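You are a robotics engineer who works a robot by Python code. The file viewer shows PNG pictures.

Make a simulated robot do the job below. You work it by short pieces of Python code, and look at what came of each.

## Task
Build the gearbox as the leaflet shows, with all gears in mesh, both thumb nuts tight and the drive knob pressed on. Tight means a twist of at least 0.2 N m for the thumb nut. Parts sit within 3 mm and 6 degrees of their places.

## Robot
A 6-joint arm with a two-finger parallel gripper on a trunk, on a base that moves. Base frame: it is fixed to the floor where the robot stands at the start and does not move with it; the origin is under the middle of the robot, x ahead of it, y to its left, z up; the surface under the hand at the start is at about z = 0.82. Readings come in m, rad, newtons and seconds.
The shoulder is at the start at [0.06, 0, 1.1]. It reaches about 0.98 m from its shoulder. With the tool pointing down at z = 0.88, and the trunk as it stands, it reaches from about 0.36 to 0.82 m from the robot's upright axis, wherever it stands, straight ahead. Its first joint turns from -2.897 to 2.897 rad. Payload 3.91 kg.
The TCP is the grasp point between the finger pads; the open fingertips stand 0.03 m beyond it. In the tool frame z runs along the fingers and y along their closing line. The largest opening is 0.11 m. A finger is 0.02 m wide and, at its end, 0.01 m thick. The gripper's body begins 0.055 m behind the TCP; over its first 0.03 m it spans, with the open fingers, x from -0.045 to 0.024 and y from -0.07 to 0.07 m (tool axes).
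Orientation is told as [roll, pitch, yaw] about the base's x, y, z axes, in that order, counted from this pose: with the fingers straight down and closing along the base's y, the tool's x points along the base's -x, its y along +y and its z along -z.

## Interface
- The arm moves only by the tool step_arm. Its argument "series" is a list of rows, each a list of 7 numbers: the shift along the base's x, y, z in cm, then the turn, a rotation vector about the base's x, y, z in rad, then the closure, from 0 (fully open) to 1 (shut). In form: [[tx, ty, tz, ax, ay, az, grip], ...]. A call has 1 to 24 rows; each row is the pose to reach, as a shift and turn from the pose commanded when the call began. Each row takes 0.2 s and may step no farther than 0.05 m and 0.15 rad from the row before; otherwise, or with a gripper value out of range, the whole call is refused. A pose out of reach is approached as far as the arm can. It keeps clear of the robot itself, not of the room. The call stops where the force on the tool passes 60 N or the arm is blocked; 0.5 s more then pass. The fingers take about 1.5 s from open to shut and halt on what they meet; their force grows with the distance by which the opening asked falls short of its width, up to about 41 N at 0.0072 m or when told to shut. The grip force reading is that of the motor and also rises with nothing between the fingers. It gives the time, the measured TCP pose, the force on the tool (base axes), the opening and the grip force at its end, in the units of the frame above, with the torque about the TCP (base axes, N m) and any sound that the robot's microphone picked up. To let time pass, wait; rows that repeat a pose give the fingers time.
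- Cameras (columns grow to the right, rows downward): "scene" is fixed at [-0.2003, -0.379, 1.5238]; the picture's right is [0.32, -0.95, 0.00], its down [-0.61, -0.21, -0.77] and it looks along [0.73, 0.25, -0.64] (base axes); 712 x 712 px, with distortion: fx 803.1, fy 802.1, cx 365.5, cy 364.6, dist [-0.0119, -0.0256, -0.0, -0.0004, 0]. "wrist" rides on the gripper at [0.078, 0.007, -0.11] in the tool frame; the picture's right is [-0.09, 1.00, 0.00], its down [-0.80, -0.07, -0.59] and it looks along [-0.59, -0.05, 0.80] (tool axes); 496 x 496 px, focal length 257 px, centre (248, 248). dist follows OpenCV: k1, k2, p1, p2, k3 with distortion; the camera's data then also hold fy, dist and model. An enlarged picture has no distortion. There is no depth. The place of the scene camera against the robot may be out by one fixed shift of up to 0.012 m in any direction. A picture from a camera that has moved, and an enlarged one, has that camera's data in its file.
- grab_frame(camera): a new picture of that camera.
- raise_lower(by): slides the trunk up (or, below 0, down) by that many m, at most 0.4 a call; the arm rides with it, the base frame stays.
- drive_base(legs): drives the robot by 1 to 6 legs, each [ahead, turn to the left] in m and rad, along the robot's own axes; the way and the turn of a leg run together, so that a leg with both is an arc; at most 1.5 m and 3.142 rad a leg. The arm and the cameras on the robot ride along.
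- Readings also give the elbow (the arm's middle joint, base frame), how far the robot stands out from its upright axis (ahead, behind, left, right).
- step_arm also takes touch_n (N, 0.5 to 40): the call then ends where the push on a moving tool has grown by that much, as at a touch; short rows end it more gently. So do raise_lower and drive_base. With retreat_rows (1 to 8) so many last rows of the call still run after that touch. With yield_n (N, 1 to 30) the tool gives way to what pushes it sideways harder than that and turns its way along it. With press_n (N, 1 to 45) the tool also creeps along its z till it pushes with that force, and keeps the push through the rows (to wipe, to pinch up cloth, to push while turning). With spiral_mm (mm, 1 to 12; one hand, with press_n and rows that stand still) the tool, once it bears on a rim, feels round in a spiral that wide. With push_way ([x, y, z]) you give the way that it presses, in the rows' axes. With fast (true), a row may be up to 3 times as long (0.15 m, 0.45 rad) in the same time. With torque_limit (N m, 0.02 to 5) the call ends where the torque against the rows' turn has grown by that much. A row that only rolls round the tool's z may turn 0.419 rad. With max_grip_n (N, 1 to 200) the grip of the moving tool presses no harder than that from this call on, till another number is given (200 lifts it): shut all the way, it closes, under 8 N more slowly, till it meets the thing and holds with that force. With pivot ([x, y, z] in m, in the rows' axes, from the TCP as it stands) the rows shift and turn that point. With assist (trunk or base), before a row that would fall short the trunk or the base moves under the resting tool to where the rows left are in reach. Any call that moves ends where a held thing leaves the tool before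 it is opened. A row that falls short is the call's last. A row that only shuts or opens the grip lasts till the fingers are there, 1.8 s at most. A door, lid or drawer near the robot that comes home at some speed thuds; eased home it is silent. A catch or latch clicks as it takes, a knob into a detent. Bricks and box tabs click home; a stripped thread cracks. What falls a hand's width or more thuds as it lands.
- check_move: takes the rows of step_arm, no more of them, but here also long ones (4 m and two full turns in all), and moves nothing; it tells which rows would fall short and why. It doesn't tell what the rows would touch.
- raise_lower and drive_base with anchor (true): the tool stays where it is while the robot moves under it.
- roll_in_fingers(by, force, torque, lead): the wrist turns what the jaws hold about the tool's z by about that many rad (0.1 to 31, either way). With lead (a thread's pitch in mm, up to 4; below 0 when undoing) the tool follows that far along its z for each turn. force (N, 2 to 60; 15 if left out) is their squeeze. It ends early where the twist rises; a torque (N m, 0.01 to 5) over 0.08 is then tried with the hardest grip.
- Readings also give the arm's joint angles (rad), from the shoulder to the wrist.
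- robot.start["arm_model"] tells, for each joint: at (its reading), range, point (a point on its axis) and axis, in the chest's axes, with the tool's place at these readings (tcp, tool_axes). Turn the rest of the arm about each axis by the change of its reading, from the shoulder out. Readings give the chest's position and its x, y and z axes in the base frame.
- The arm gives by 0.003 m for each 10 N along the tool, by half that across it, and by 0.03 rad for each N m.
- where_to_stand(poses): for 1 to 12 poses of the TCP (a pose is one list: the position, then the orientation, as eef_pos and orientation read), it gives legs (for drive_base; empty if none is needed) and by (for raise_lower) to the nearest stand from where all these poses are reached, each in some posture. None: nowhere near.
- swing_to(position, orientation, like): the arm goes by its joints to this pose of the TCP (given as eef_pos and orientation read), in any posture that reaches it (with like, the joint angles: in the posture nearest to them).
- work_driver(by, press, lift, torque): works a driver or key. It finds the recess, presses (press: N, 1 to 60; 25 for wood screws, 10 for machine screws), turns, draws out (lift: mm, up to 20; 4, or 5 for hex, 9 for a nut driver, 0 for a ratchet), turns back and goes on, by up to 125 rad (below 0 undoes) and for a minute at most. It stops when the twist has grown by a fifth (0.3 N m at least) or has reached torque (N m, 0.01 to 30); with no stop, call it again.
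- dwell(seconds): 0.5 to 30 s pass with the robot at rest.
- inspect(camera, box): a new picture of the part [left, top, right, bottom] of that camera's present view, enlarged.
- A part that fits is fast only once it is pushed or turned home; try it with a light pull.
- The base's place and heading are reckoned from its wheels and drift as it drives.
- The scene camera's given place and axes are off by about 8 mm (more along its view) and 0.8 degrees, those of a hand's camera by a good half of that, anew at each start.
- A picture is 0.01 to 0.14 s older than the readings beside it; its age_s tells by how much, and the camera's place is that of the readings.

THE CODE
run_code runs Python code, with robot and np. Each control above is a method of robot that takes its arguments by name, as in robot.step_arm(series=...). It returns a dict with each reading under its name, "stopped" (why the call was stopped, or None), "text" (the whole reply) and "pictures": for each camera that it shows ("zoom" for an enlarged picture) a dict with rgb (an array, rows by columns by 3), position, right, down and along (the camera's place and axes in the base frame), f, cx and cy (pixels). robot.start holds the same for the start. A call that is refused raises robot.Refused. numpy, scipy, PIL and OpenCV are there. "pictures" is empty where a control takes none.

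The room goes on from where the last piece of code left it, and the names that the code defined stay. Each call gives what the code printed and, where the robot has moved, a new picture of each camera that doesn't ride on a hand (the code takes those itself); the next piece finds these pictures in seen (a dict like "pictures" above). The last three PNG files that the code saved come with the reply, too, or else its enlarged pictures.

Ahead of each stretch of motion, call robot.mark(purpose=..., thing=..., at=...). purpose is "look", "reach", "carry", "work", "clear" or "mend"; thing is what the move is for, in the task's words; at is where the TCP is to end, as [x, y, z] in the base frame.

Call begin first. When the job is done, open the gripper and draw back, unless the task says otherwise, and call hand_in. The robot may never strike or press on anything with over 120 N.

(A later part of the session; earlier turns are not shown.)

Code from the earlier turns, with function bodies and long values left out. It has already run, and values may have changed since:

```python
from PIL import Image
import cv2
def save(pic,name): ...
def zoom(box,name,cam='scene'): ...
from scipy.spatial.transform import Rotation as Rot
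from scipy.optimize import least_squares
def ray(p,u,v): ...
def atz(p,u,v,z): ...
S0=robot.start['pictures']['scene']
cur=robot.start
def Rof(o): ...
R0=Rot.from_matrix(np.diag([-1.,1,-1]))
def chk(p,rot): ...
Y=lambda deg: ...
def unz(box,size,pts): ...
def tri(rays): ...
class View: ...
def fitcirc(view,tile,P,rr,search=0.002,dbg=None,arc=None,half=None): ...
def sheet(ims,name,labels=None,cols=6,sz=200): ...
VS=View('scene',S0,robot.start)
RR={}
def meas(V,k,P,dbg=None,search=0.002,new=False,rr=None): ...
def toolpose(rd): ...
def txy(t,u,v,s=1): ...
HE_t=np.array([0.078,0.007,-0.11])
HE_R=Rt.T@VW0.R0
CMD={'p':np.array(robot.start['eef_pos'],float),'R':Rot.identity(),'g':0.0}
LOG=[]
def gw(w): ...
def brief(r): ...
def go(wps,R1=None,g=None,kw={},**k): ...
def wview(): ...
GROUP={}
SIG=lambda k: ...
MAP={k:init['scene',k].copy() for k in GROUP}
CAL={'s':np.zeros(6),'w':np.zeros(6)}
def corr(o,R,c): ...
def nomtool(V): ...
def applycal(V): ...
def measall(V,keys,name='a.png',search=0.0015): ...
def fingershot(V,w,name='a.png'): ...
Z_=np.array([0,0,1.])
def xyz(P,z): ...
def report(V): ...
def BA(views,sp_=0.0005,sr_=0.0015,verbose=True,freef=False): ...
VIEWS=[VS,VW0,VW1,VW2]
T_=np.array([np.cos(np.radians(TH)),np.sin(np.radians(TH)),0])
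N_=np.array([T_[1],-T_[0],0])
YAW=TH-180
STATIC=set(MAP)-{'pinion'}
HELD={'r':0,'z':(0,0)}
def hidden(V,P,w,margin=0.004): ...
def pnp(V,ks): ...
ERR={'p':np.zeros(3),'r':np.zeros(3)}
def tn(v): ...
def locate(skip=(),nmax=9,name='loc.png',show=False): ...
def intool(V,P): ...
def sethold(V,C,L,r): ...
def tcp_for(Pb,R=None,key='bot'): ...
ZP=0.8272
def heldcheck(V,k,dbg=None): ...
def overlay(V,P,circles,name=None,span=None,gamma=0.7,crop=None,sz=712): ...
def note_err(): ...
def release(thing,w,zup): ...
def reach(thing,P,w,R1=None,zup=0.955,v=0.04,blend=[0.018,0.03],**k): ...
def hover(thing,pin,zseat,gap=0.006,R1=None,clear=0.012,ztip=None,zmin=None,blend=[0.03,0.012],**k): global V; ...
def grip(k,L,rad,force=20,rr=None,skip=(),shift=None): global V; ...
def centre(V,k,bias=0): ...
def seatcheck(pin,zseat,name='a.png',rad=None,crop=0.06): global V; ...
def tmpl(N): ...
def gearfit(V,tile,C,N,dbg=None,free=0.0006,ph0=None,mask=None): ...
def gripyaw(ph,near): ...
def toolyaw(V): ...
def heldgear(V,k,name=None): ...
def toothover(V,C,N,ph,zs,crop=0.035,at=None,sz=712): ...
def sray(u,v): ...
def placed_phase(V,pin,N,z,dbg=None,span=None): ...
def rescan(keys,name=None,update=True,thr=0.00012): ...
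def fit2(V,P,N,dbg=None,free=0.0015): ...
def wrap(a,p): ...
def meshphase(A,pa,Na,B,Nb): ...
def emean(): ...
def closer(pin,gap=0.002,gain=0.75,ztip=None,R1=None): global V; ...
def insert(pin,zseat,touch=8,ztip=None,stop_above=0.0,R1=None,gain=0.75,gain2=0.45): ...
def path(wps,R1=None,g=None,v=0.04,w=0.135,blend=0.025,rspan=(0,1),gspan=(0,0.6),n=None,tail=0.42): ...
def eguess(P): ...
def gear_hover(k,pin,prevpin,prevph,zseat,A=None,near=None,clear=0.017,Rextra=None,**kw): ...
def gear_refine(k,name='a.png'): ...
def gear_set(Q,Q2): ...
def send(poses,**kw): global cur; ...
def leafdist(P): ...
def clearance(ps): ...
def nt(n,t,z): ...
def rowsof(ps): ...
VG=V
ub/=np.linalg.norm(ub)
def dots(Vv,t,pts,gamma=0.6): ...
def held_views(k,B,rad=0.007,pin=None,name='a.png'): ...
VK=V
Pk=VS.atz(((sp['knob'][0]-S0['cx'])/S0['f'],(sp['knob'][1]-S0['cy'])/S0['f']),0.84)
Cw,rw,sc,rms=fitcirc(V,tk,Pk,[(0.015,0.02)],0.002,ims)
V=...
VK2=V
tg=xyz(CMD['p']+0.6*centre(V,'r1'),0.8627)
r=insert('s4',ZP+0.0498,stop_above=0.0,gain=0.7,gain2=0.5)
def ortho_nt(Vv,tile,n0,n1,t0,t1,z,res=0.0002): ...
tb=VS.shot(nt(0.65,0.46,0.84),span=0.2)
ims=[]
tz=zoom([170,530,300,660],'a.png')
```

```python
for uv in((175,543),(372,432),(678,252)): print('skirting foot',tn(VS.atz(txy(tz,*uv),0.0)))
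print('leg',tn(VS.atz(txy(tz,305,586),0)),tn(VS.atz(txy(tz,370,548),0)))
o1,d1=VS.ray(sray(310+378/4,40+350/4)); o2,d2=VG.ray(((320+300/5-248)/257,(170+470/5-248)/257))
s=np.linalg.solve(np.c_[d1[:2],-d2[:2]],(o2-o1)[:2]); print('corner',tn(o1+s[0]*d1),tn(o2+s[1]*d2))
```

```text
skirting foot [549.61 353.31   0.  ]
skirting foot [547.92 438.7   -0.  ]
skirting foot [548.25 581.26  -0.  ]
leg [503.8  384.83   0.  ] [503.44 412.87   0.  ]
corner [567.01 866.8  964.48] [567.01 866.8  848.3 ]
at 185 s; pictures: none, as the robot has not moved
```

```python
seen_=set()
for L in LOG:
    rd=L[1]; p=rd['eef_pos']; so=rd['stands out']; key=(round(p[0],2),round(p[1],2),round(rd['orientation'][2],1))
    if key in seen_ or abs(rd['orientation'][1])>0.1: continue
    seen_.add(key)
    print('az %.0f yaw %.0f w %.3f ahead %.3f right %s'%(-np.degrees(rd['joint angles'][0]),np.degrees(rd['orientation'][2]),rd['width'],so[0]-p[0],('%.3f'%(so[3]+p[1]) if so[3]>0.264 else '-')))
pt,Rt=V.tool; Wc=pt+Rt@np.array([0,0,-0.205]); q1=cur['joint angles'][0]; ax=np.array([np.sin(q1),np.cos(q1),0]); rad=np.array([np.cos(q1),-np.sin(q1),0])
t=VS.shot(pt+[0,0,0.13],span=0.3); pts=[]
for h in(-0.04,0.04):
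    pts+=[Wc+ax*h+0.045*(np.cos(a)*rad+np.sin(a)*Z_) for a in np.linspace(0,6.28,24)]
for z in(-0.055,-0.085,-0.115):
    for x in(-0.022,0.022):
        for y in(-0.06,0.06): pts.append(pt+Rt@np.array([x,y,z]))
Image.fromarray(dots(VS,t,pts,0.9)).save('a.png')
```

```text
az -23 yaw -62 w 0.070 ahead 0.060 right -
az -28 yaw -125 w 0.028 ahead 0.075 right 0.055
az -50 yaw -125 w 0.013 ahead 0.076 right 0.059
az -21 yaw -125 w 0.024 ahead 0.075 right -
az -44 yaw -125 w 0.013 ahead 0.075 right 0.058
az -14 yaw -125 w 0.024 ahead 0.075 right -
az -14 yaw -125 w 0.013 ahead 0.075 right -
az -37 yaw -125 w 0.013 ahead 0.076 right 0.058
az -11 yaw -125 w 0.024 ahead 0.074 right -
az -31 yaw -125 w 0.013 ahead 0.075 right -
az -1 yaw -110 w 0.041 ahead 0.060 right -
az -1 yaw -110 w 0.026 ahead 0.061 right -
az -25 yaw -125 w 0.026 ahead 0.077 right -
az -15 yaw -130 w 0.028 ahead 0.081 right -
az -20 yaw -119 w 0.013 ahead 0.069 right -
az -32 yaw -125 w 0.029 ahead 0.074 right 0.057
az -12 yaw -125 w 0.017 ahead 0.075 right -
az -36 yaw -125 w 0.028 ahead 0.076 right 0.058
az -57 yaw -125 w 0.016 ahead 0.075 right 0.061
az 5 yaw -125 w 0.040 ahead 0.074 right -
az -31 yaw -118 w 0.026 ahead 0.066 right -
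az -46 yaw -136 w 0.040 ahead 0.086 right 0.059
az -7 yaw -119 w 0.040 ahead 0.068 right -
az -44 yaw -119 w 0.025 ahead 0.068 right 0.060
az -43 yaw -120 w 0.025 ahead 0.069 right 0.058
az -25 yaw -125 w 0.025 ahead 0.075 right -
az -18 yaw -125 w 0.024 ahead 0.074 right -
az -5 yaw -125 w 0.024 ahead 0.075 right -
az -7 yaw -62 w 0.021 ahead 0.061 right -
az -43 yaw -95 w 0.013 ahead 0.059 right 0.059
at 185 s; pictures: a.png
```

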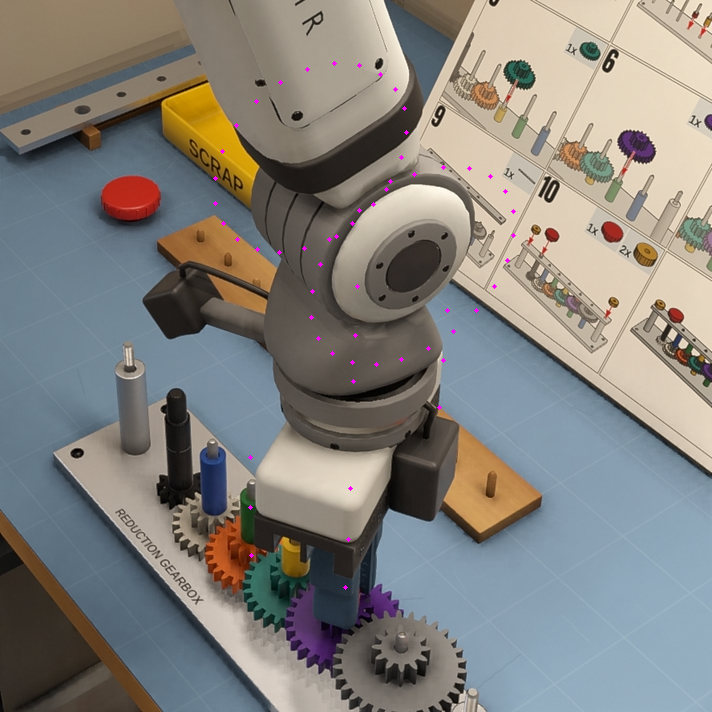

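```python
Cb=xyz(MAP['hL']+ub*0.144,0.8391); ywb=np.degrees(np.arctan2(ub[1],ub[0])); print(Cb,tn(Cb),ywb)
for l in (0,4,8):
    Rb=Y(ywb)*Rot.from_euler('y',-l,degrees=True); Rtb=(Rb*R0).as_matrix(); Pb=xyz(Cb,0.836)-Rtb[:,2]*0.021
    print(l,Pb,robot.check_move(series=rowsof([(Pb+[0,0,0.08],Rb,0.5),(Pb,Rb,0.5),(Pb+[0.01,0,0],Rb,0.5),(Pb+[0.02,0,0],Rb,0.5),(Pb+[0.03,0,0],Rb,0.5)]))['text'][:150])
```

```text
[0.8046 0.0285 0.8391] [486.9  641.16 839.1 ] -33.970660989787135
0 [0.8046 0.0285 0.857 ] every row is in reach
4 [0.8034 0.0293 0.8569] every row is in reach
8 [0.8022 0.0301 0.8568] every row is in reach
at 185 s; pictures: scene
```

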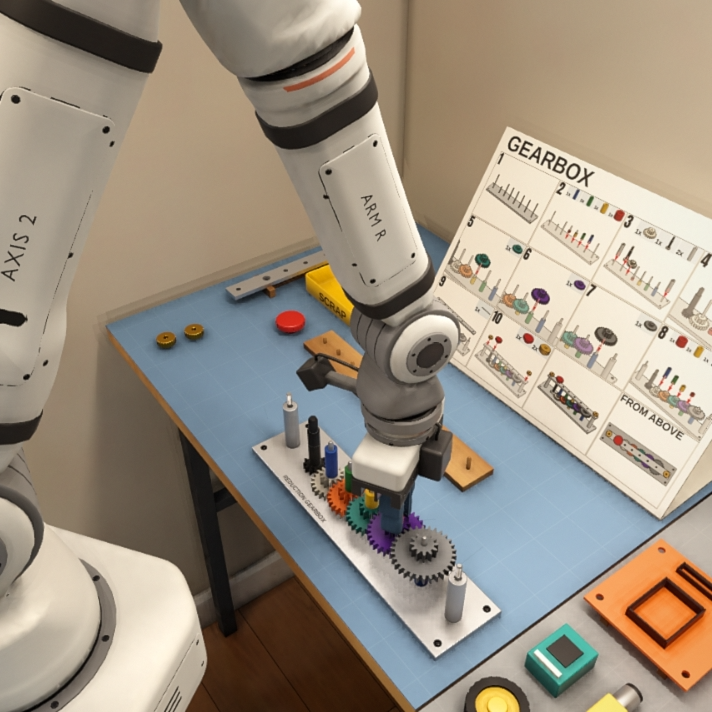

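```python
gx,gy,gz=np.meshgrid([-0.025,0.025],np.linspace(-0.06,0.06,7),[-0.125,-0.09,-0.055]); BODY=np.c_[gx.ravel(),gy.ravel(),gz.ravel()]
SPH=[([0.088,0.007,-0.125],0.032),([0,0,-0.15],0.042),([0,0,-0.205],0.055),([0,0,0.01],0.04),([0,0,-0.03],0.045),([-0.03,0,-0.085],0.035)]
def clearance(ps,extra=None):
    out=[]
    for p,R,g in ps:
        Rt=(R*R0).as_matrix(); B=p+(BODY if extra is None else np.vstack([BODY,extra]))@Rt.T; d=leafdist(B).min(); wall=min((0.566-B@T_).min(),(0.866-B@N_).min())
        for c,r_ in SPH:
            C=p+Rt@np.array(c); d=min(d,leafdist(C)-r_); wall=min(wall,0.566-C@T_-r_,0.866-C@N_-r_)
        W=p+Rt@np.array([0,0,-0.205]); u=np.array([0.06,0,1.1])-W; u/=np.linalg.norm(u)
        d=min(d,(leafdist(W+np.linspace(0,0.3,10)[:,None]*u)-0.06).min()); out.append((d,wall))
    return np.round(np.min(out,0),3)
release('red spacer',0.022,0.955)
Pb=xyz(Cb,0.8572); robot.mark(purpose='reach',thing='top bar',at=list(map(float,Pb)))
tg=xyz(Cb,0.888)-emean()
ps=path([xyz(CMD['p'],0.955),xyz(tg-0.005*T_,0.955),tg],Y(ywb),gw(0.040),v=0.046,blend=[0.02,0.06],rspan=(0.2,0.66),gspan=(0.25,0.6)); print(len(ps),clearance(ps))
assert len(ps)<=24 and min(clearance(ps))>0.015
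r=send(ps)
V=locate(show=True); note_err(); save(V.pic,'w.png')
print('bar centre in tool',intool(V,Cb)*1000,'yaw',toolyaw(V))
```

```text
t 185.3 pos [0.3159, -0.2419, 0.9105] ori [-0.003, -0.001, -1.657] F [-0.1, 0.8, 0.0] M [0.04, -0.01, 0.02] w 0.0218 gf 0.0 stop None
   > mean force: [-0.04, -0.16, -0.07]
   > joints allow a turn about the tool's z of: [2.094, -3.84]
22 [0.104 0.019]
t 190.3 pos [0.8031, 0.0282, 0.8882] ori [-0.002, 0.005, -0.59] F [0.1, 0.9, -1.1] M [-0.01, 0.01, 0.02] w 0.04 gf 0.1 stop None
   > joints allow a turn about the tool's z of: [2.269, -3.491]
loc {'hD': np.float64(0.03), 'h1': np.float64(0.06), 'h2': np.float64(0.01), 'h3': np.float64(0.01), 'h4': np.float64(0.03)} bad [] pv [ 0.1 -0.1  1.2  1.   0.8 -1. ] sd [1.43 1.35 0.66 0.08 0.08 0.12]
tool [0.8039 0.0294 0.8871] err(t,n,z) [ 0.43 -1.55 -2.  ] rot err(t,n,z) mrad [ 6.18 -1.4   6.45]
bar centre in tool [-1.3737 -0.3554 47.9777] yaw -33.60083031371342
at 190 s; pictures: scene, loc.png, w.png
```

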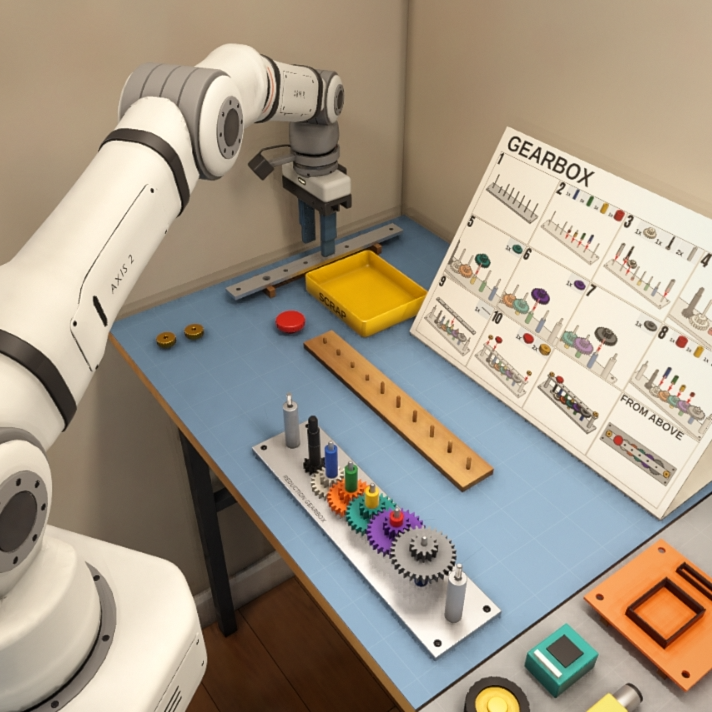

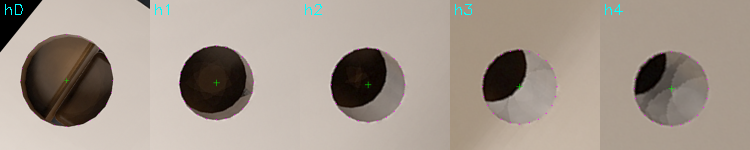

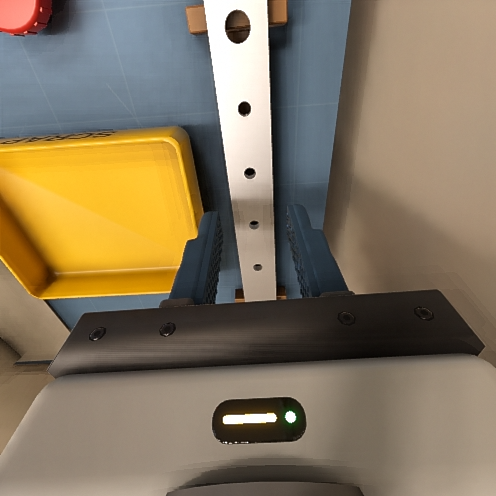

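```python
VIEWS.append(V)
P=xyz(MAP['s2'],0.87); i1=overlay(VS,P,[(xyz(MAP[k],0.8868),0.0066) for k in('s1','s2','s3','s4','s5')]+[(xyz(MAP['pL'],0.8876),0.0082)],span=0.2,gamma=0.9); Image.fromarray(i1).save('a.png')
ims=[]; C,rs,sc,rms=fitcirc(VS,VS.shot(xyz(MAP['pD'],0.9055)),xyz(MAP['pD'],0.9055),[(0.0031,0.0035)],0.0015,ims); print('drive top',tn(C-xyz(MAP['pD'],0.9055)),sc); DTOP=C
tg=xyz(CMD['p']+0.7*xyz(Cb-V.tool[0],0),0.8585)
r=go([tg],Y(ywb-0.15),v=0.008,kw=dict(touch_n=5))
if not r['stopped']:
    r=send([(CMD['p'],CMD['R'],1.0)],max_grip_n=200)
    V=locate(); save(V.pic,'w.png')
    print('bar centre in tool',intool(V,Cb)*1000,'yaw',toolyaw(V))
    rescan(['hL','hD','h1','h4','hR'],update=False)
```

```text
drive top [0.39 0.23 0.  ] 0.6146058348315274
t 192.3 pos [0.8057, 0.0287, 0.8573] ori [-0.002, 0.005, -0.59] F [-0.2, -0.3, -1.2] M [-0.03, 0.03, 0.0] w 0.04 gf 0.0 stop None
   > joints allow a turn about the tool's z of: [2.269, -3.491]
t 193.0 pos [0.8061, 0.0289, 0.8575] ori [0.002, 0.002, -0.597] F [0.2, 0.6, 0.7] M [-0.03, -0.07, -0.02] w 0.0277 gf 41.1 stop None
   > mean force: [-0.26, -0.36, 0.07]
   > joints allow a turn about the tool's z of: [2.269, -3.491]
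loc {'hD': np.float64(0.02), 'h1': np.float64(0.07), 'h2': np.float64(0.01), 'h3': np.float64(0.04)} bad [] pv [-0.   0.1  1.1 -0.5 -0.9  0.1] sd [1.47 1.43 0.91 0.06 0.06 0.12]
tool [0.8054 0.0278 0.8575] err(t,n,z) [ 0.25 -0.19 -0.99] rot err(t,n,z) mrad [2.13 2.43 3.25]
bar centre in tool [ 0.9905  0.0372 18.4083] yaw -33.934840077536585
hL [1.65 0.27] 0.76 0.017  | hD [1.65 0.26] 0.57 0.02  | h1 [1.63 0.28] 0.72 0.019  | h4 [1.66 0.27] 0.7 0.024  | hR [1.68 0.25] 0.71 0.021  |
at 193 s; pictures: scene, a.png, w.png
```

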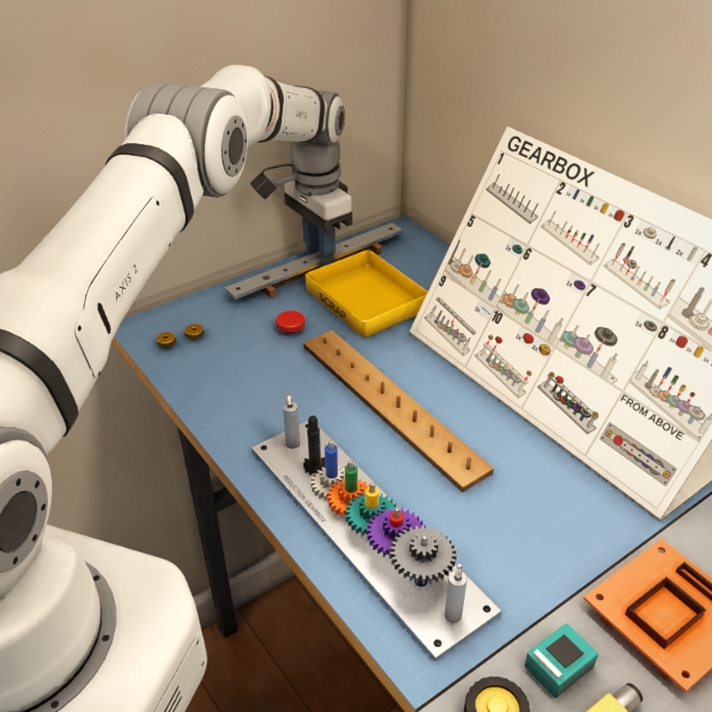

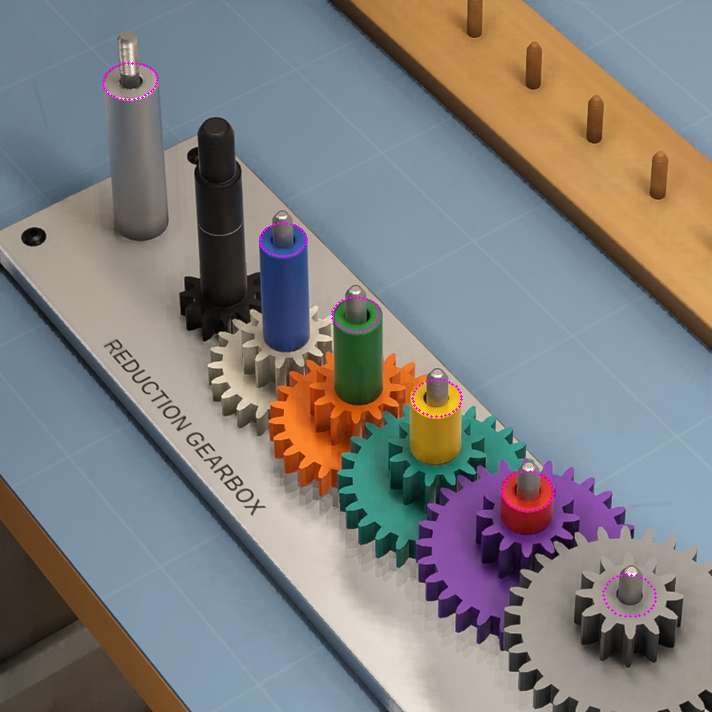

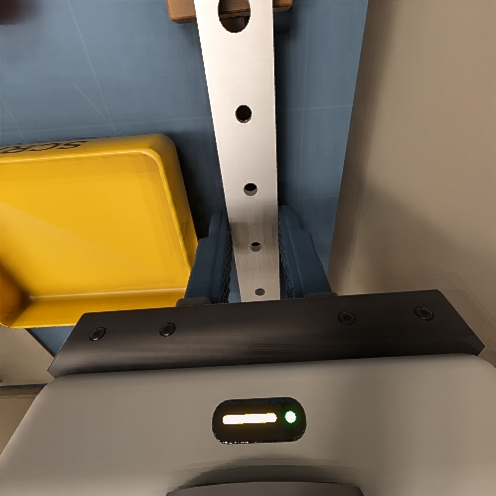

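```python
HK=['hL','hD','h1','h2','h3','h4','hR']; HS=dict(zip(HK,[0,0.048,0.082,0.118,0.156,0.196,0.286]))
for k in HK: STATIC.discard(k)
ubt=ub@V.tool[1]; c0=np.mean([intool(V,MAP[k])-ubt*HS[k] for k in ['hD','h1','h2','h3']],0)
BAR={k:c0+ubt*HS[k] for k in HK}; print({k:np.round(v*1000,2) for k,v in BAR.items()})
HELD.update(top=c0+ubt*0.143,bot=c0+ubt*0.143+[0,0,0.006],r=0)
MAP['mid']=(MAP['pL']+MAP['pR'])/2; GROUP['mid']='p'
extra=np.array([c0+ubt*s+[0,y,z] for s in np.linspace(-0.014,0.3,9) for y in(-0.014,0.014) for z in(0,0.006)])
dy=np.degrees(np.arctan2(ubt[1],-ubt[0])); print('bar yaw in tool',dy, 'pitch',ubt[2])
R1=Y(YAW-dy-0.1); ERR['r']=np.zeros(3)
tg=tcp_for(MAP['mid']+[0,0,0.007],R1)-emean(); zu=0.958
robot.mark(purpose='carry',thing='top bar',at=list(map(float,tcp_for(xyz(MAP['mid'],0.8876),R1))))
ps=path([xyz(CMD['p'],zu)-0.004*T_,nt(0.50,0.34,zu),xyz(tg,zu),tg],R1,v=0.042,w=0.14,blend=[0.045,0.08,0.018],rspan=(0.28,0.84),tail=0.33)
print(len(ps),clearance(ps,extra))
print(min(np.linalg.norm((p+extra@(R*R0).as_matrix().T)[:,:2],axis=1).min() for p,R,g in ps))
for p,R,g in ps[::2]: print(tn(p),np.round(R.as_euler('xyz',degrees=True)[2]))
```

```text
{'hL': array([144.88,   0.15,  18.68]), 'hD': array([96.88,  0.12, 18.58]), 'h1': array([62.88,  0.1 , 18.51]), 'h2': array([26.88,  0.07, 18.44]), 'h3': array([-11.12,   0.05,  18.36]), 'h4': array([-51.12,   0.02,  18.27]), 'hR': array([-141.12,   -0.03,   18.09])}
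bar yaw in tool -0.03582088006718072 pitch -0.0020778598409038037
25 [0.048 0.019]
0.3840811672526695
[486.46 642.38 861.74] -34.0
[485.42 642.38 887.62] -34.0
[479.61 638.62 938.44] -34.0
[434.29 594.16 958.  ] -34.0
[383.53 544.19 958.  ] -42.0
[326.01 502.4  958.  ] -57.0
[260.99 473.63 958.  ] -73.0
[193.42 451.08 958.  ] -89.0
[126.05 428.59 958.  ] -105.0
[ 73.1  410.91 958.  ] -120.0
[ 41.44 400.35 955.53] -125.0
[ 34.75 398.11 942.11] -125.0
[ 34.65 398.08 938.71] -125.0
at 193 s; pictures: none, as the robot has not moved
```

```python
ps=path([xyz(CMD['p'],zu)-0.004*T_,nt(0.50,0.34,zu),xyz(tg,zu),tg],R1,v=0.042,w=0.146,blend=[0.045,0.08,0.018],rspan=(0.27,0.85),tail=0.33)
print(len(ps),clearance(ps,extra)); assert len(ps)<=24 and min(clearance(ps,extra))>0.015
r=send(ps)
def barmeasure(name='a.png',wk=('hD','h1','h2','h3'),sk=('hL','hD','h1','h4','hR'),search=0.0022):
    """line of the bar's top-face holes from both cameras; the wrist pose is solved along with it"""
    global V
    V=locate(skip=('s1','s2','s3','s4','s5')); ims=[];lab=[];obs=[]
    pred={k:V.tool[0]+V.tool[1]@BAR[k] for k in HK}
    for Vv,ks in((V,wk),(VS,sk)):
        for k in ks:
            u,v=Vv.px(pred[k])
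            if not 14<v<Vv.N-14: continue
            C,rs,sc,rms=fitcirc(Vv,Vv.shot(pred[k]),pred[k],RR[k],search,ims); ok=sc>0.45 and rms<0.00007; lab.append(Vv.cam[0]+k+('' if ok else ' X'))
            print(Vv.cam,k,tn(C-pred[k])[:2],round(rs[0]*1000,2),round(sc,2),round(rms*1000,3),end=' | ')
            if ok: obs.append((Vv,k,C))
    print(); sheet(ims,name,lab,cols=9,sz=150)
    return pred,obs
pred,obs=barmeasure(); save(V.pic,'w.png')
```

```text
23 [0.049 0.019]
t 197.9 pos [0.3455, -0.2002, 0.9376] ori [-0.005, 0.0, -2.183] F [0.1, -0.2, -1.5] M [-0.02, 0.05, 0.01] w 0.0277 gf 40.9 stop None
   > joints allow a turn about the tool's z of: [1.396, -4.538]
no features
tool [ 0.3442 -0.2014  0.9388] err(t,n,z) [-0.9  -0.69  0.14] rot err(t,n,z) mrad [3.82 1.05 5.73]
wrist h1 [0.08 0.  ] 3.74 1.43 0.016 | wrist h2 [ 0.06 -0.01] 3.75 1.01 0.016 | wrist h3 [ 0.04 -0.02] 3.73 1.3 0.02 | scene hL [-0.35 -0.26] 3.69 0.92 0.019 | scene hD [ 0.43 -3.16] 6.55 0.15 0.072 | scene h1 [-0.05  2.54] 3.34 0.24 0.08 | scene h4 [-0.04 -0.51] 3.73 0.74 0.018 | scene hR [ 0.08 -0.6 ] 3.71 1.09 0.015 |
at 198 s; pictures: scene, a.png, w.png
```

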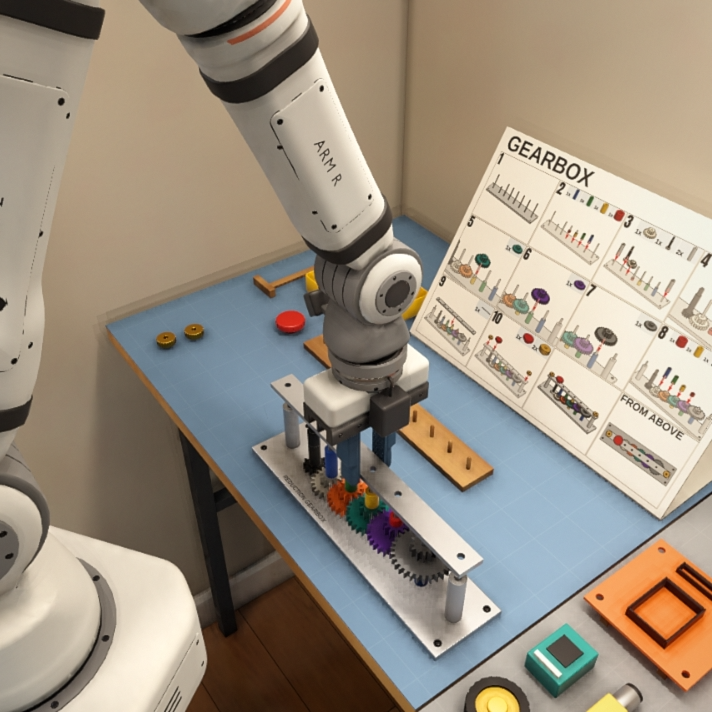

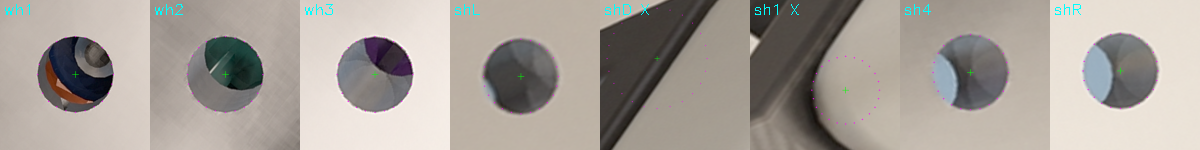

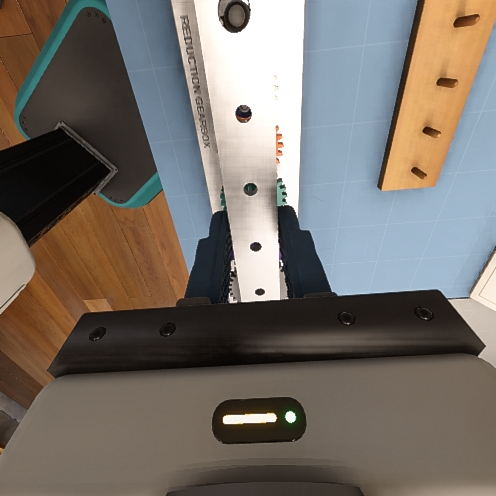

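```python
MAP['dtop']=xyz(MAP['pD']+0.0003*T_+0.0002*N_,0.9055); GROUP['dtop']='dtop'; RR['dtop']=[(0.0031,0.0035)]
def barsolve(obs,wkeys=('dtop','s1'),name='a.png'):
    ims=[];wo=[]
    for k in wkeys:
        C,rs,sc,rms=fitcirc(V,V.shot(MAP[k]),MAP[k],RR[k],0.0015,ims); print(k,tn(C-MAP[k]),round(rs[0]*1000,2),round(sc,2),round(rms*1000,3))
        if sc>0.45 and rms<0.00007: wo.append((k,V.xy(C)))
    if ims: sheet(ims,name,list(wkeys),cols=4,sz=300)
    pt0,Rt0=nomtool(V); so=[(k,VS.xy(C)) for Vv,k,C in obs if Vv is VS]
    def pose(x):
        pt=pt0+x[3:]; Rt=Rot.from_rotvec(x[:3]).as_matrix()@Rt0; return (pt,Rt),corr(pt+Rt@HE_t,Rt@HE_R,CAL['w'])
    def res(x):
        (pt,Rt),(o,R)=pose(x); out=[]
        for k,xy in so:
            q=(pt+Rt@BAR[k]-VS.o)@VS.R; out.append((q[:2]/q[2]-xy)*q[2]/0.00006)
        for k,xy in wo:
            q=(MAP[k]-o)@R; out.append((q[:2]/q[2]-xy)*q[2]/(0.0002 if k=='dtop' else 0.0001))
        return np.r_[np.concatenate(out),x[:3]/0.0015,x[3:]/0.0009]
    s=least_squares(res,np.zeros(6),x_scale=0.001); print('res',np.round(s.fun,1))
    V.tool,(V.o,V.R)=pose(s.x)
    ERR['p']=V.tool[0]-CMD['p']; ERR['r']=Rot.from_matrix(V.tool[1]@(CMD['R']*R0).as_matrix().T).as_rotvec()
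    print('err',tn(ERR['p']),tn(ERR['r']))
    eL=V.tool[0]+V.tool[1]@(BAR['hL']+[0,0,0.006])-MAP['pL']; eR=V.tool[0]+V.tool[1]@(BAR['hR']+[0,0,0.006])-MAP['pR']
    print('underside of hole - post tip: L',tn(eL),'R',tn(eR)); return eL,eR
eL,eR=barsolve(obs)
```

```text
dtop [-0.93 -0.38  0.  ] 3.33 0.83 0.016
s1 [-1.47 -0.17  0.  ] 1.22 0.74 0.065
res [-1.3  0.1  0.   0.3 -0.8 -0.4 -0.3  0.1 -2.8 -1.7  1.3  0.1 -0.1  1.1  0.7 -1.8]
err [ 0.13 -0.25 -1.44] [5.1  2.54 5.57]
underside of hole - post tip: L [ 0.13 -0.43  6.75] R [0.15 0.67 6.61]
at 198 s; pictures: a.png
```

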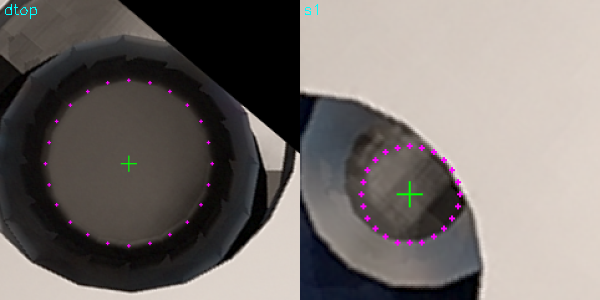

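```python
R1=Rot.from_rotvec(-0.003*Z_-0.002*T_)*CMD['R']
c=-(eL+eR)/2; p0=xyz(CMD['p']+0.7*c,CMD['p'][2]); drop=(eL[2]+eR[2])/2+0.9062-0.8876
zs=[0.003,0.0055,0.008,0.0105,0.013,0.0155,0.018,0.0205,0.023,drop-0.0005,drop+0.0003]
r=send([(p0-[0,0,z],R1,1.0) for z in zs],touch_n=7)
pred,obs=barmeasure(); save(V.pic,'w.png')
eL,eR=barsolve(obs,name='b.png')
```

```text
t 200.5 pos [0.3449, -0.2005, 0.9114] ori [0.001, 0.0, -2.19] F [0.1, 0.3, -1.2] M [0.1, -0.06, -0.01] w 0.0277 gf 41.5 stop None
   > joints allow a turn about the tool's z of: [1.396, -4.538]
no features
tool [ 0.3446 -0.2     0.9119] err(t,n,z) [ 0.56 -1.07 -1.24] rot err(t,n,z) mrad [-3.44  0.99  1.53]
wrist h1 [ 0.08 -0.01] 3.74 1.65 0.013 | wrist h2 [ 0.06 -0.01] 3.74 1.38 0.015 | wrist h3 [ 0.04 -0.02] 3.72 1.47 0.018 | scene hL [-0.31  1.18] 3.63 0.58 0.052 | scene hD [-0.69  1.99] 6.19 0.17 0.08 | scene h1 [-2.52  0.01] 4.04 0.26 0.074 | scene h4 [-0.34  0.96] 3.73 1.03 0.022 | scene hR [-0.37  0.86] 3.72 0.8 0.026 | 
dtop [ 0.32 -0.89  0.  ] 3.32 0.55 0.017
s1 [ 0.57 -0.84  0.  ] 1.18 1.02 0.032
res [-0.6 -0.  -0.2  0.   0.  -0.  -0.5 -1.1 -0.8  0.2 -0.2  0.  -0.8  0.4 -1.   0.3]
err [ 0.04 -0.22 -0.96] [-3.59  0.75  0.39]
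underside of hole - post tip: L [ -0.11   0.96 -18.61] R [ -0.09  -0.28 -18.24]
at 200 s; pictures: scene, a.png, w.png, b.png
```

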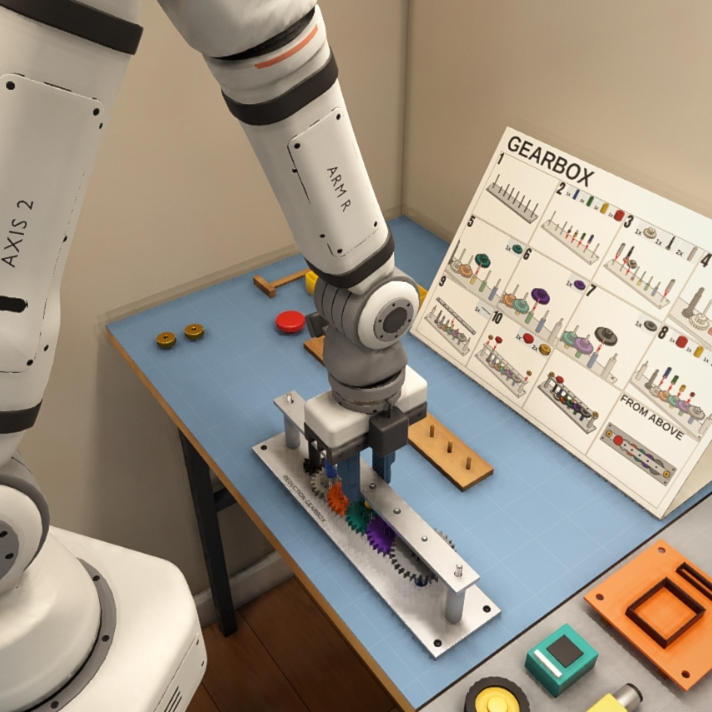

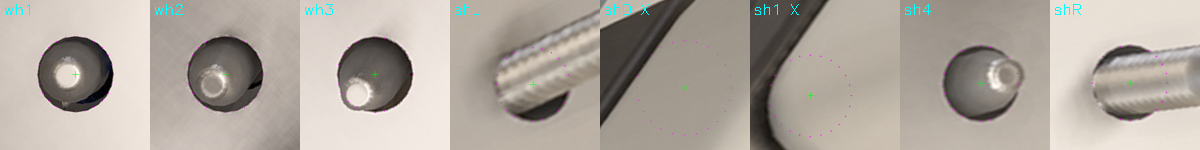

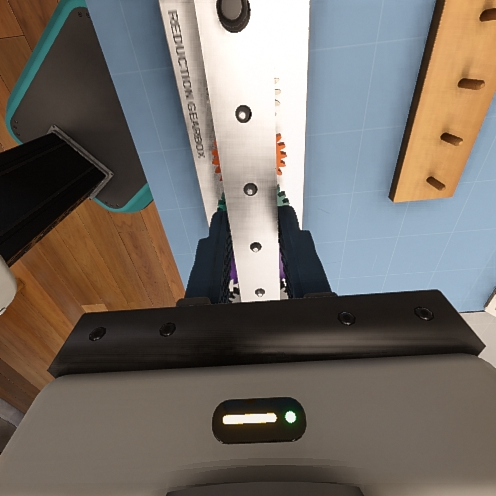

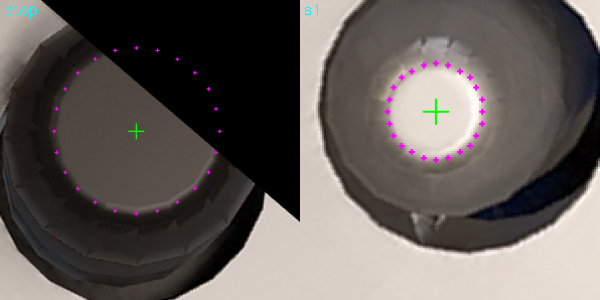

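```python
P=MAP['n2']; i1=overlay(VS,xyz(P,0.826),[(P,0.012),(xyz(P,0.8242),0.012),(xyz(P,0.8194),0.008)],crop=0.04,gamma=0.55)
P=MAP['n1']; i2=overlay(VS,xyz(P,0.826),[],crop=0.04,gamma=0.55)
sheet([i1,i2],'a.png',cols=2,sz=712)
def overlay_t(Vv,t,P,circles,crop,sz=712,gamma=0.6):
    im=np.clip(255*(t['rgb']/255.)**gamma,0,255).astype(np.uint8); c=Vv.xy(P)*t['f']+[t['cx'],t['cy']]
    h=crop/2/np.dot(P-Vv.o,Vv.R[:,2])*t['f']; s=sz/(2*h); o=c-h
    im=np.ascontiguousarray(cv2.warpAffine(im,np.array([[s,0,-o[0]*s+0.5*s-0.5],[0,s,-o[1]*s+0.5*s-0.5]]),(sz,sz),flags=cv2.INTER_CUBIC))
    for C,r_ in circles:
        for a in np.linspace(0,2*np.pi,48,endpoint=False):
            q=(Vv.xy(np.asarray(C)+r_*np.array([np.cos(a),np.sin(a),0]))*t['f']+[t['cx'],t['cy']]-o)*s-0.5
            cv2.circle(im,(int(round(q[0])),int(round(q[1]))),1,(0,255,255),-1)
    return im
K=VK.atz(VK.xy(Cw),0.837); print(K)
cs=[(xyz(K,0.838),0.0195),(xyz(K,0.828),0.0195),(xyz(K,0.8194),0.011)]
sheet([overlay_t(VS,VS.tiles['knob'],xyz(K,0.83),cs,0.056),overlay_t(VK2,VK2.tiles['knob'],xyz(K,0.83),cs,0.065)],'b.png',cols=2,sz=712)
P=xyz(MAP['pR'],0.899); overlay(VS,P,[],'c.png',crop=0.022,gamma=1.3);
```

```text
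[0.6436 0.0099 0.837 ]
at 200 s; pictures: a.png, b.png, c.png
```

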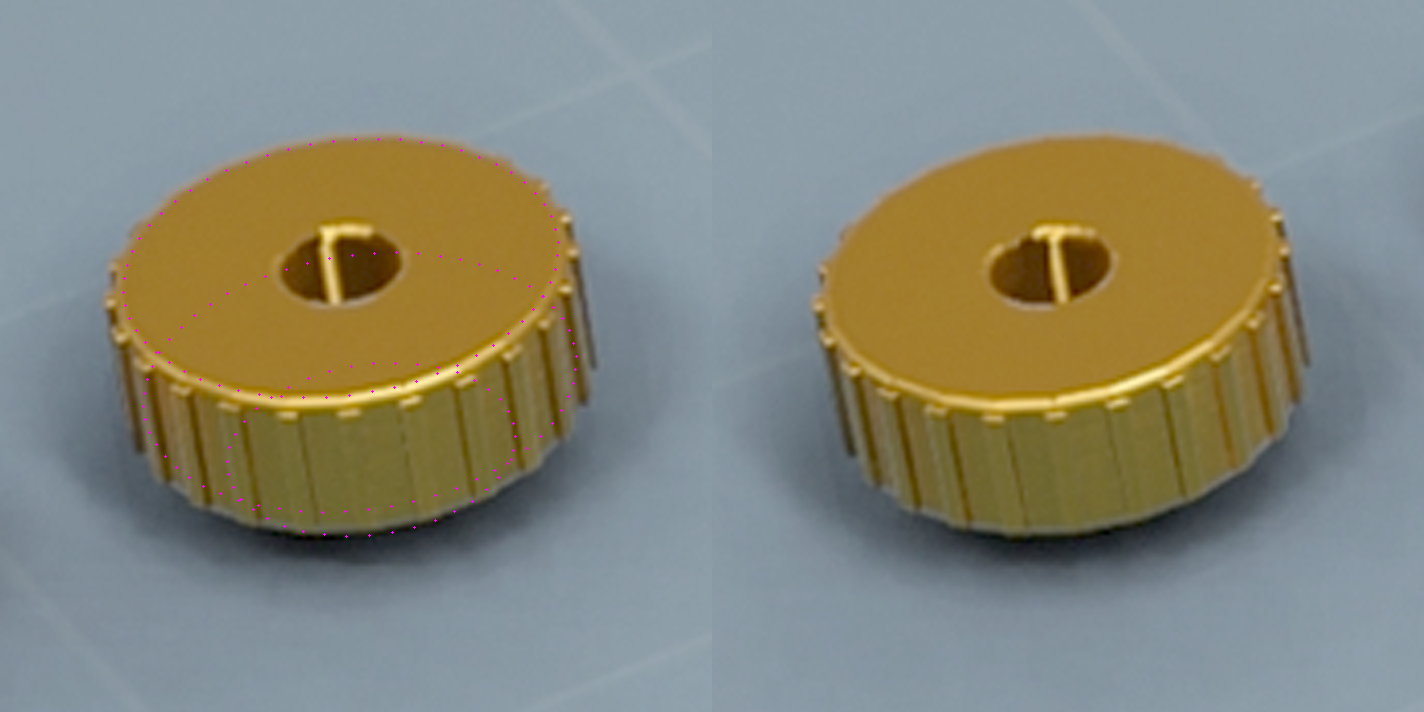

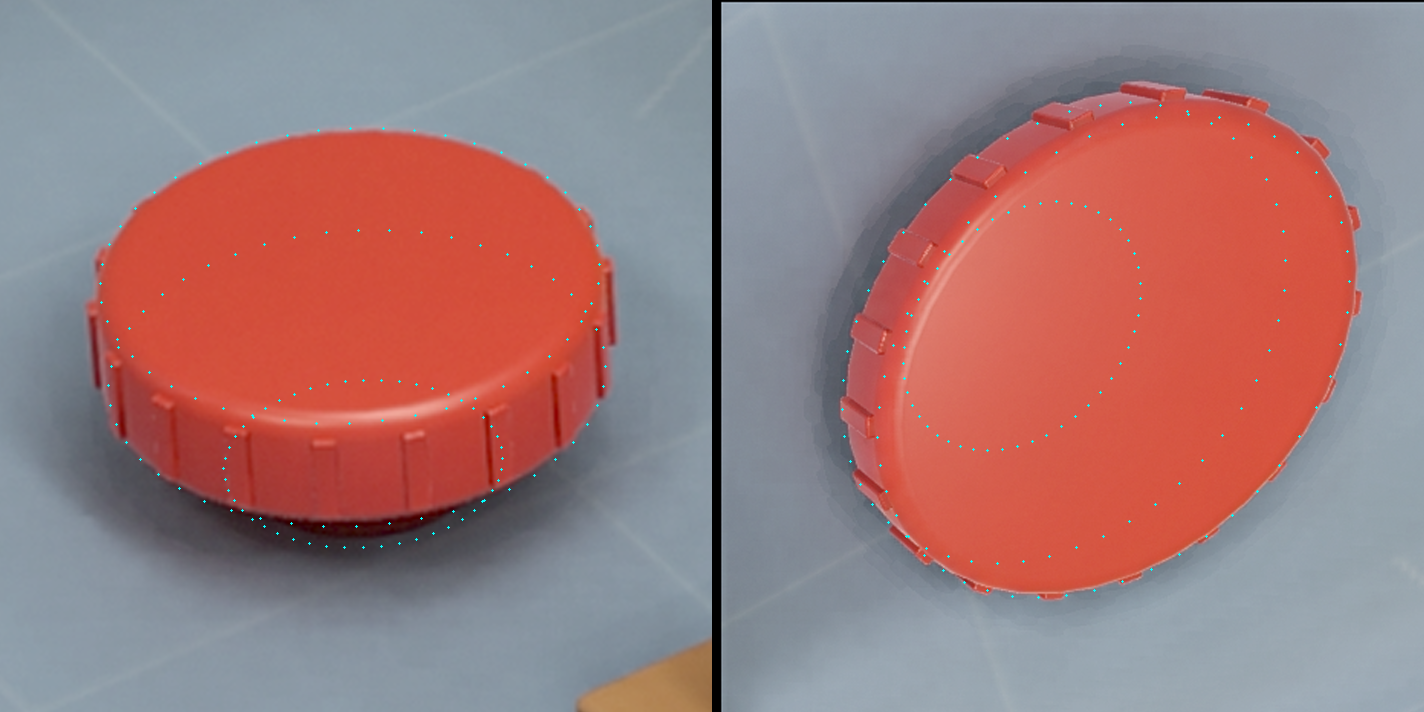

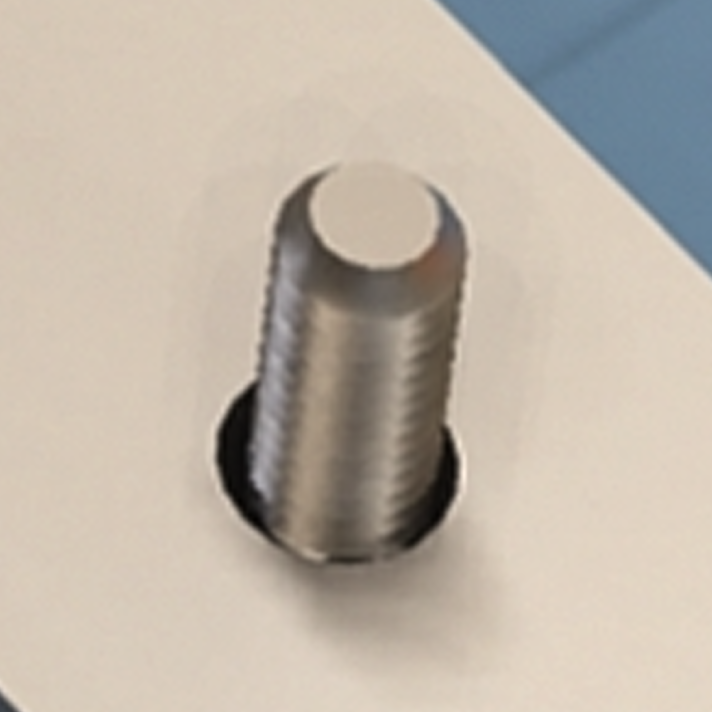

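```python
release('top bar',0.038,0.955)
Pn=xyz(MAP['n2'],0.8530); robot.mark(purpose='reach',thing='thumb nut',at=list(map(float,Pn)))
tg=Pn+[0,0,0.001]-emean()
ps=path([xyz(CMD['p'],0.955),xyz(tg,0.955),tg],Y(-12),gw(0.036),v=0.044,w=0.146,blend=[0.018,0.05],rspan=(0.16,0.84),gspan=(0.25,0.6)); print(len(ps),clearance(ps))
assert len(ps)<=24 and min(clearance(ps))>0.015
r=send(ps)
V=locate(show=True); note_err(); save(V.pic,'w.png')
print('n2 in tool',intool(V,MAP['n2'])*1000,'n1',intool(V,MAP['n1'])*1000)
ims=[]
for k,pk in (('hL','pL'),('h1','s1'),('h2','s2'),('h3','s3'),('h4','s4'),('hR','pR')):
    P=xyz(MAP[pk],0.8936); C,rs,sc,rms=fitcirc(VS,VS.shot(P),P,RR[k],0.0015,ims); print(k,tn(C-P),round(sc,2),end=' | ')
overlay(VS,xyz(MAP['mid'],0.87),[],'a.png',span=0.36,gamma=0.9);
```

```text
t 201.0 pos [0.3449, -0.2006, 0.9111] ori [0.001, 0.0, -2.19] F [0.8, 0.4, -0.2] M [0.0, -0.03, 0.02] w 0.0375 gf 0.0 stop None
   > mean force: [0.19, -0.3, 0.07]
   > joints allow a turn about the tool's z of: [1.396, -4.538]
25 [0.224 0.057]
Traceback (most recent call last):
  File "code89", line 6, in <module>
    assert len(ps)<=24 and min(clearance(ps))>0.015
           ^^^^^^^^^^^^^^^^^^^^^^^^^^^^^^^^^^^^^^^^
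AssertionError
at 201 s; pictures: scene
```

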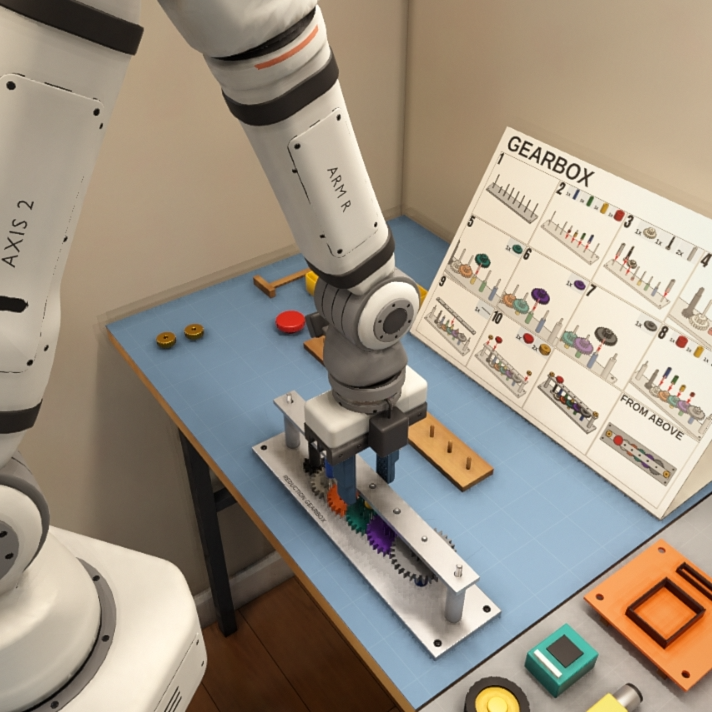

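```python
ps=path([xyz(CMD['p'],0.955),xyz(tg,0.955),tg],Y(-18),gw(0.036),v=0.044,w=0.147,blend=[0.018,0.05],rspan=(0.17,0.83),gspan=(0.25,0.6)); print(len(ps),clearance(ps))
zy=[(round(p[2],3),round(R.as_euler('xyz',degrees=True)[2])) for p,R,g in ps]; print(zy)
assert len(ps)<=24 and all(z>0.937 or y<-123 or y>-26 for z,y in zy)
r=send(ps)
V=locate(show=True); note_err(); save(V.pic,'w.png')
print('n2 in tool',intool(V,MAP['n2'])*1000,'n1',intool(V,MAP['n1'])*1000)
ims=[]
for k,pk in (('hL','pL'),('h1','s1'),('h2','s2'),('h3','s3'),('h4','s4'),('hR','pR')):
    P=xyz(MAP[pk],0.8936); C,rs,sc,rms=fitcirc(VS,VS.shot(P),P,RR[k],0.0015,ims); print(k,tn(C-P),round(sc,2),end=' | ')
overlay(VS,xyz(MAP['mid'],0.87),[],'a.png',span=0.36,gamma=0.9);
```

```text
24 [0.224 0.058]
[(np.float64(0.916), -125), (np.float64(0.926), -125), (np.float64(0.942), -125), (np.float64(0.955), -125), (np.float64(0.955), -124), (np.float64(0.955), -119), (np.float64(0.955), -111), (np.float64(0.955), -103), (np.float64(0.955), -95), (np.float64(0.955), -87), (np.float64(0.955), -78), (np.float64(0.955), -70), (np.float64(0.955), -62), (np.float64(0.955), -54), (np.float64(0.95), -45), (np.float64(0.932), -37), (np.float64(0.911), -29), (np.float64(0.893), -23), (np.float64(0.879), -19), (np.float64(0.869), -18), (np.float64(0.862), -18), (np.float64(0.858), -18), (np.float64(0.856), -18), (np.float64(0.855), -18)]
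Traceback (most recent call last):
  File "code90", line 4, in <module>
    assert len(ps)<=24 and all(z>0.937 or y<-123 or y>-26 for z,y in zy)
           ^^^^^^^^^^^^^^^^^^^^^^^^^^^^^^^^^^^^^^^^^^^^^^^^^^^^^^^^^^^^^
AssertionError
at 201 s; pictures: none, as the robot has not moved
```

```python
r=send(ps)
V=locate(show=True); note_err(); save(V.pic,'w.png')
print('n2 in tool',intool(V,MAP['n2'])*1000,'n1',intool(V,MAP['n1'])*1000)
ims=[]
for k,pk in (('hL','pL'),('h1','s1'),('h2','s2'),('h3','s3'),('h4','s4'),('hR','pR')):
    P=xyz(MAP[pk],0.8936); C,rs,sc,rms=fitcirc(VS,VS.shot(P),P,RR[k],0.0015,ims); print(k,tn(C-P),round(sc,2),end=' | ')
overlay(VS,xyz(MAP['mid'],0.87),[],'a.png',span=0.36,gamma=0.9);
```

```text
t 206.2 pos [0.585, 0.1304, 0.8547] ori [-0.001, -0.003, -0.312] F [-0.3, 0.3, -0.1] M [0.02, 0.01, -0.01] w 0.0352 gf 0.1 stop None
   > joints allow a turn about the tool's z of: [2.443, -3.491]
loc {'n1': np.float64(0.04), 'n2': np.float64(0.06)} bad [] pv [ 0.  -0.   0.2  0.   1.  -0.3] sd [1.5  1.5  1.44 0.25 0.11 0.47]
tool [0.5845 0.1302 0.8543] err(t,n,z) [-0.39 -1.42 -0.82] rot err(t,n,z) mrad [-1.35  3.25  4.15]
n2 in tool [-0.9599  0.0831 22.0554] n1 [35.0543 17.2024 22.0203]
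hL [-0.02  0.96  0.  ] 0.58 | h1 [0.11 0.51 0.  ] 0.98 | h2 [0.1  0.33 0.  ] 1.06 | h3 [0.07 0.17 0.  ] 1.09 | h4 [0.03 0.02 0.  ] 1.18 | hR [ 0.07 -0.3   0.  ] 0.82 |
at 206 s; pictures: scene, loc.png, w.png, a.png
```

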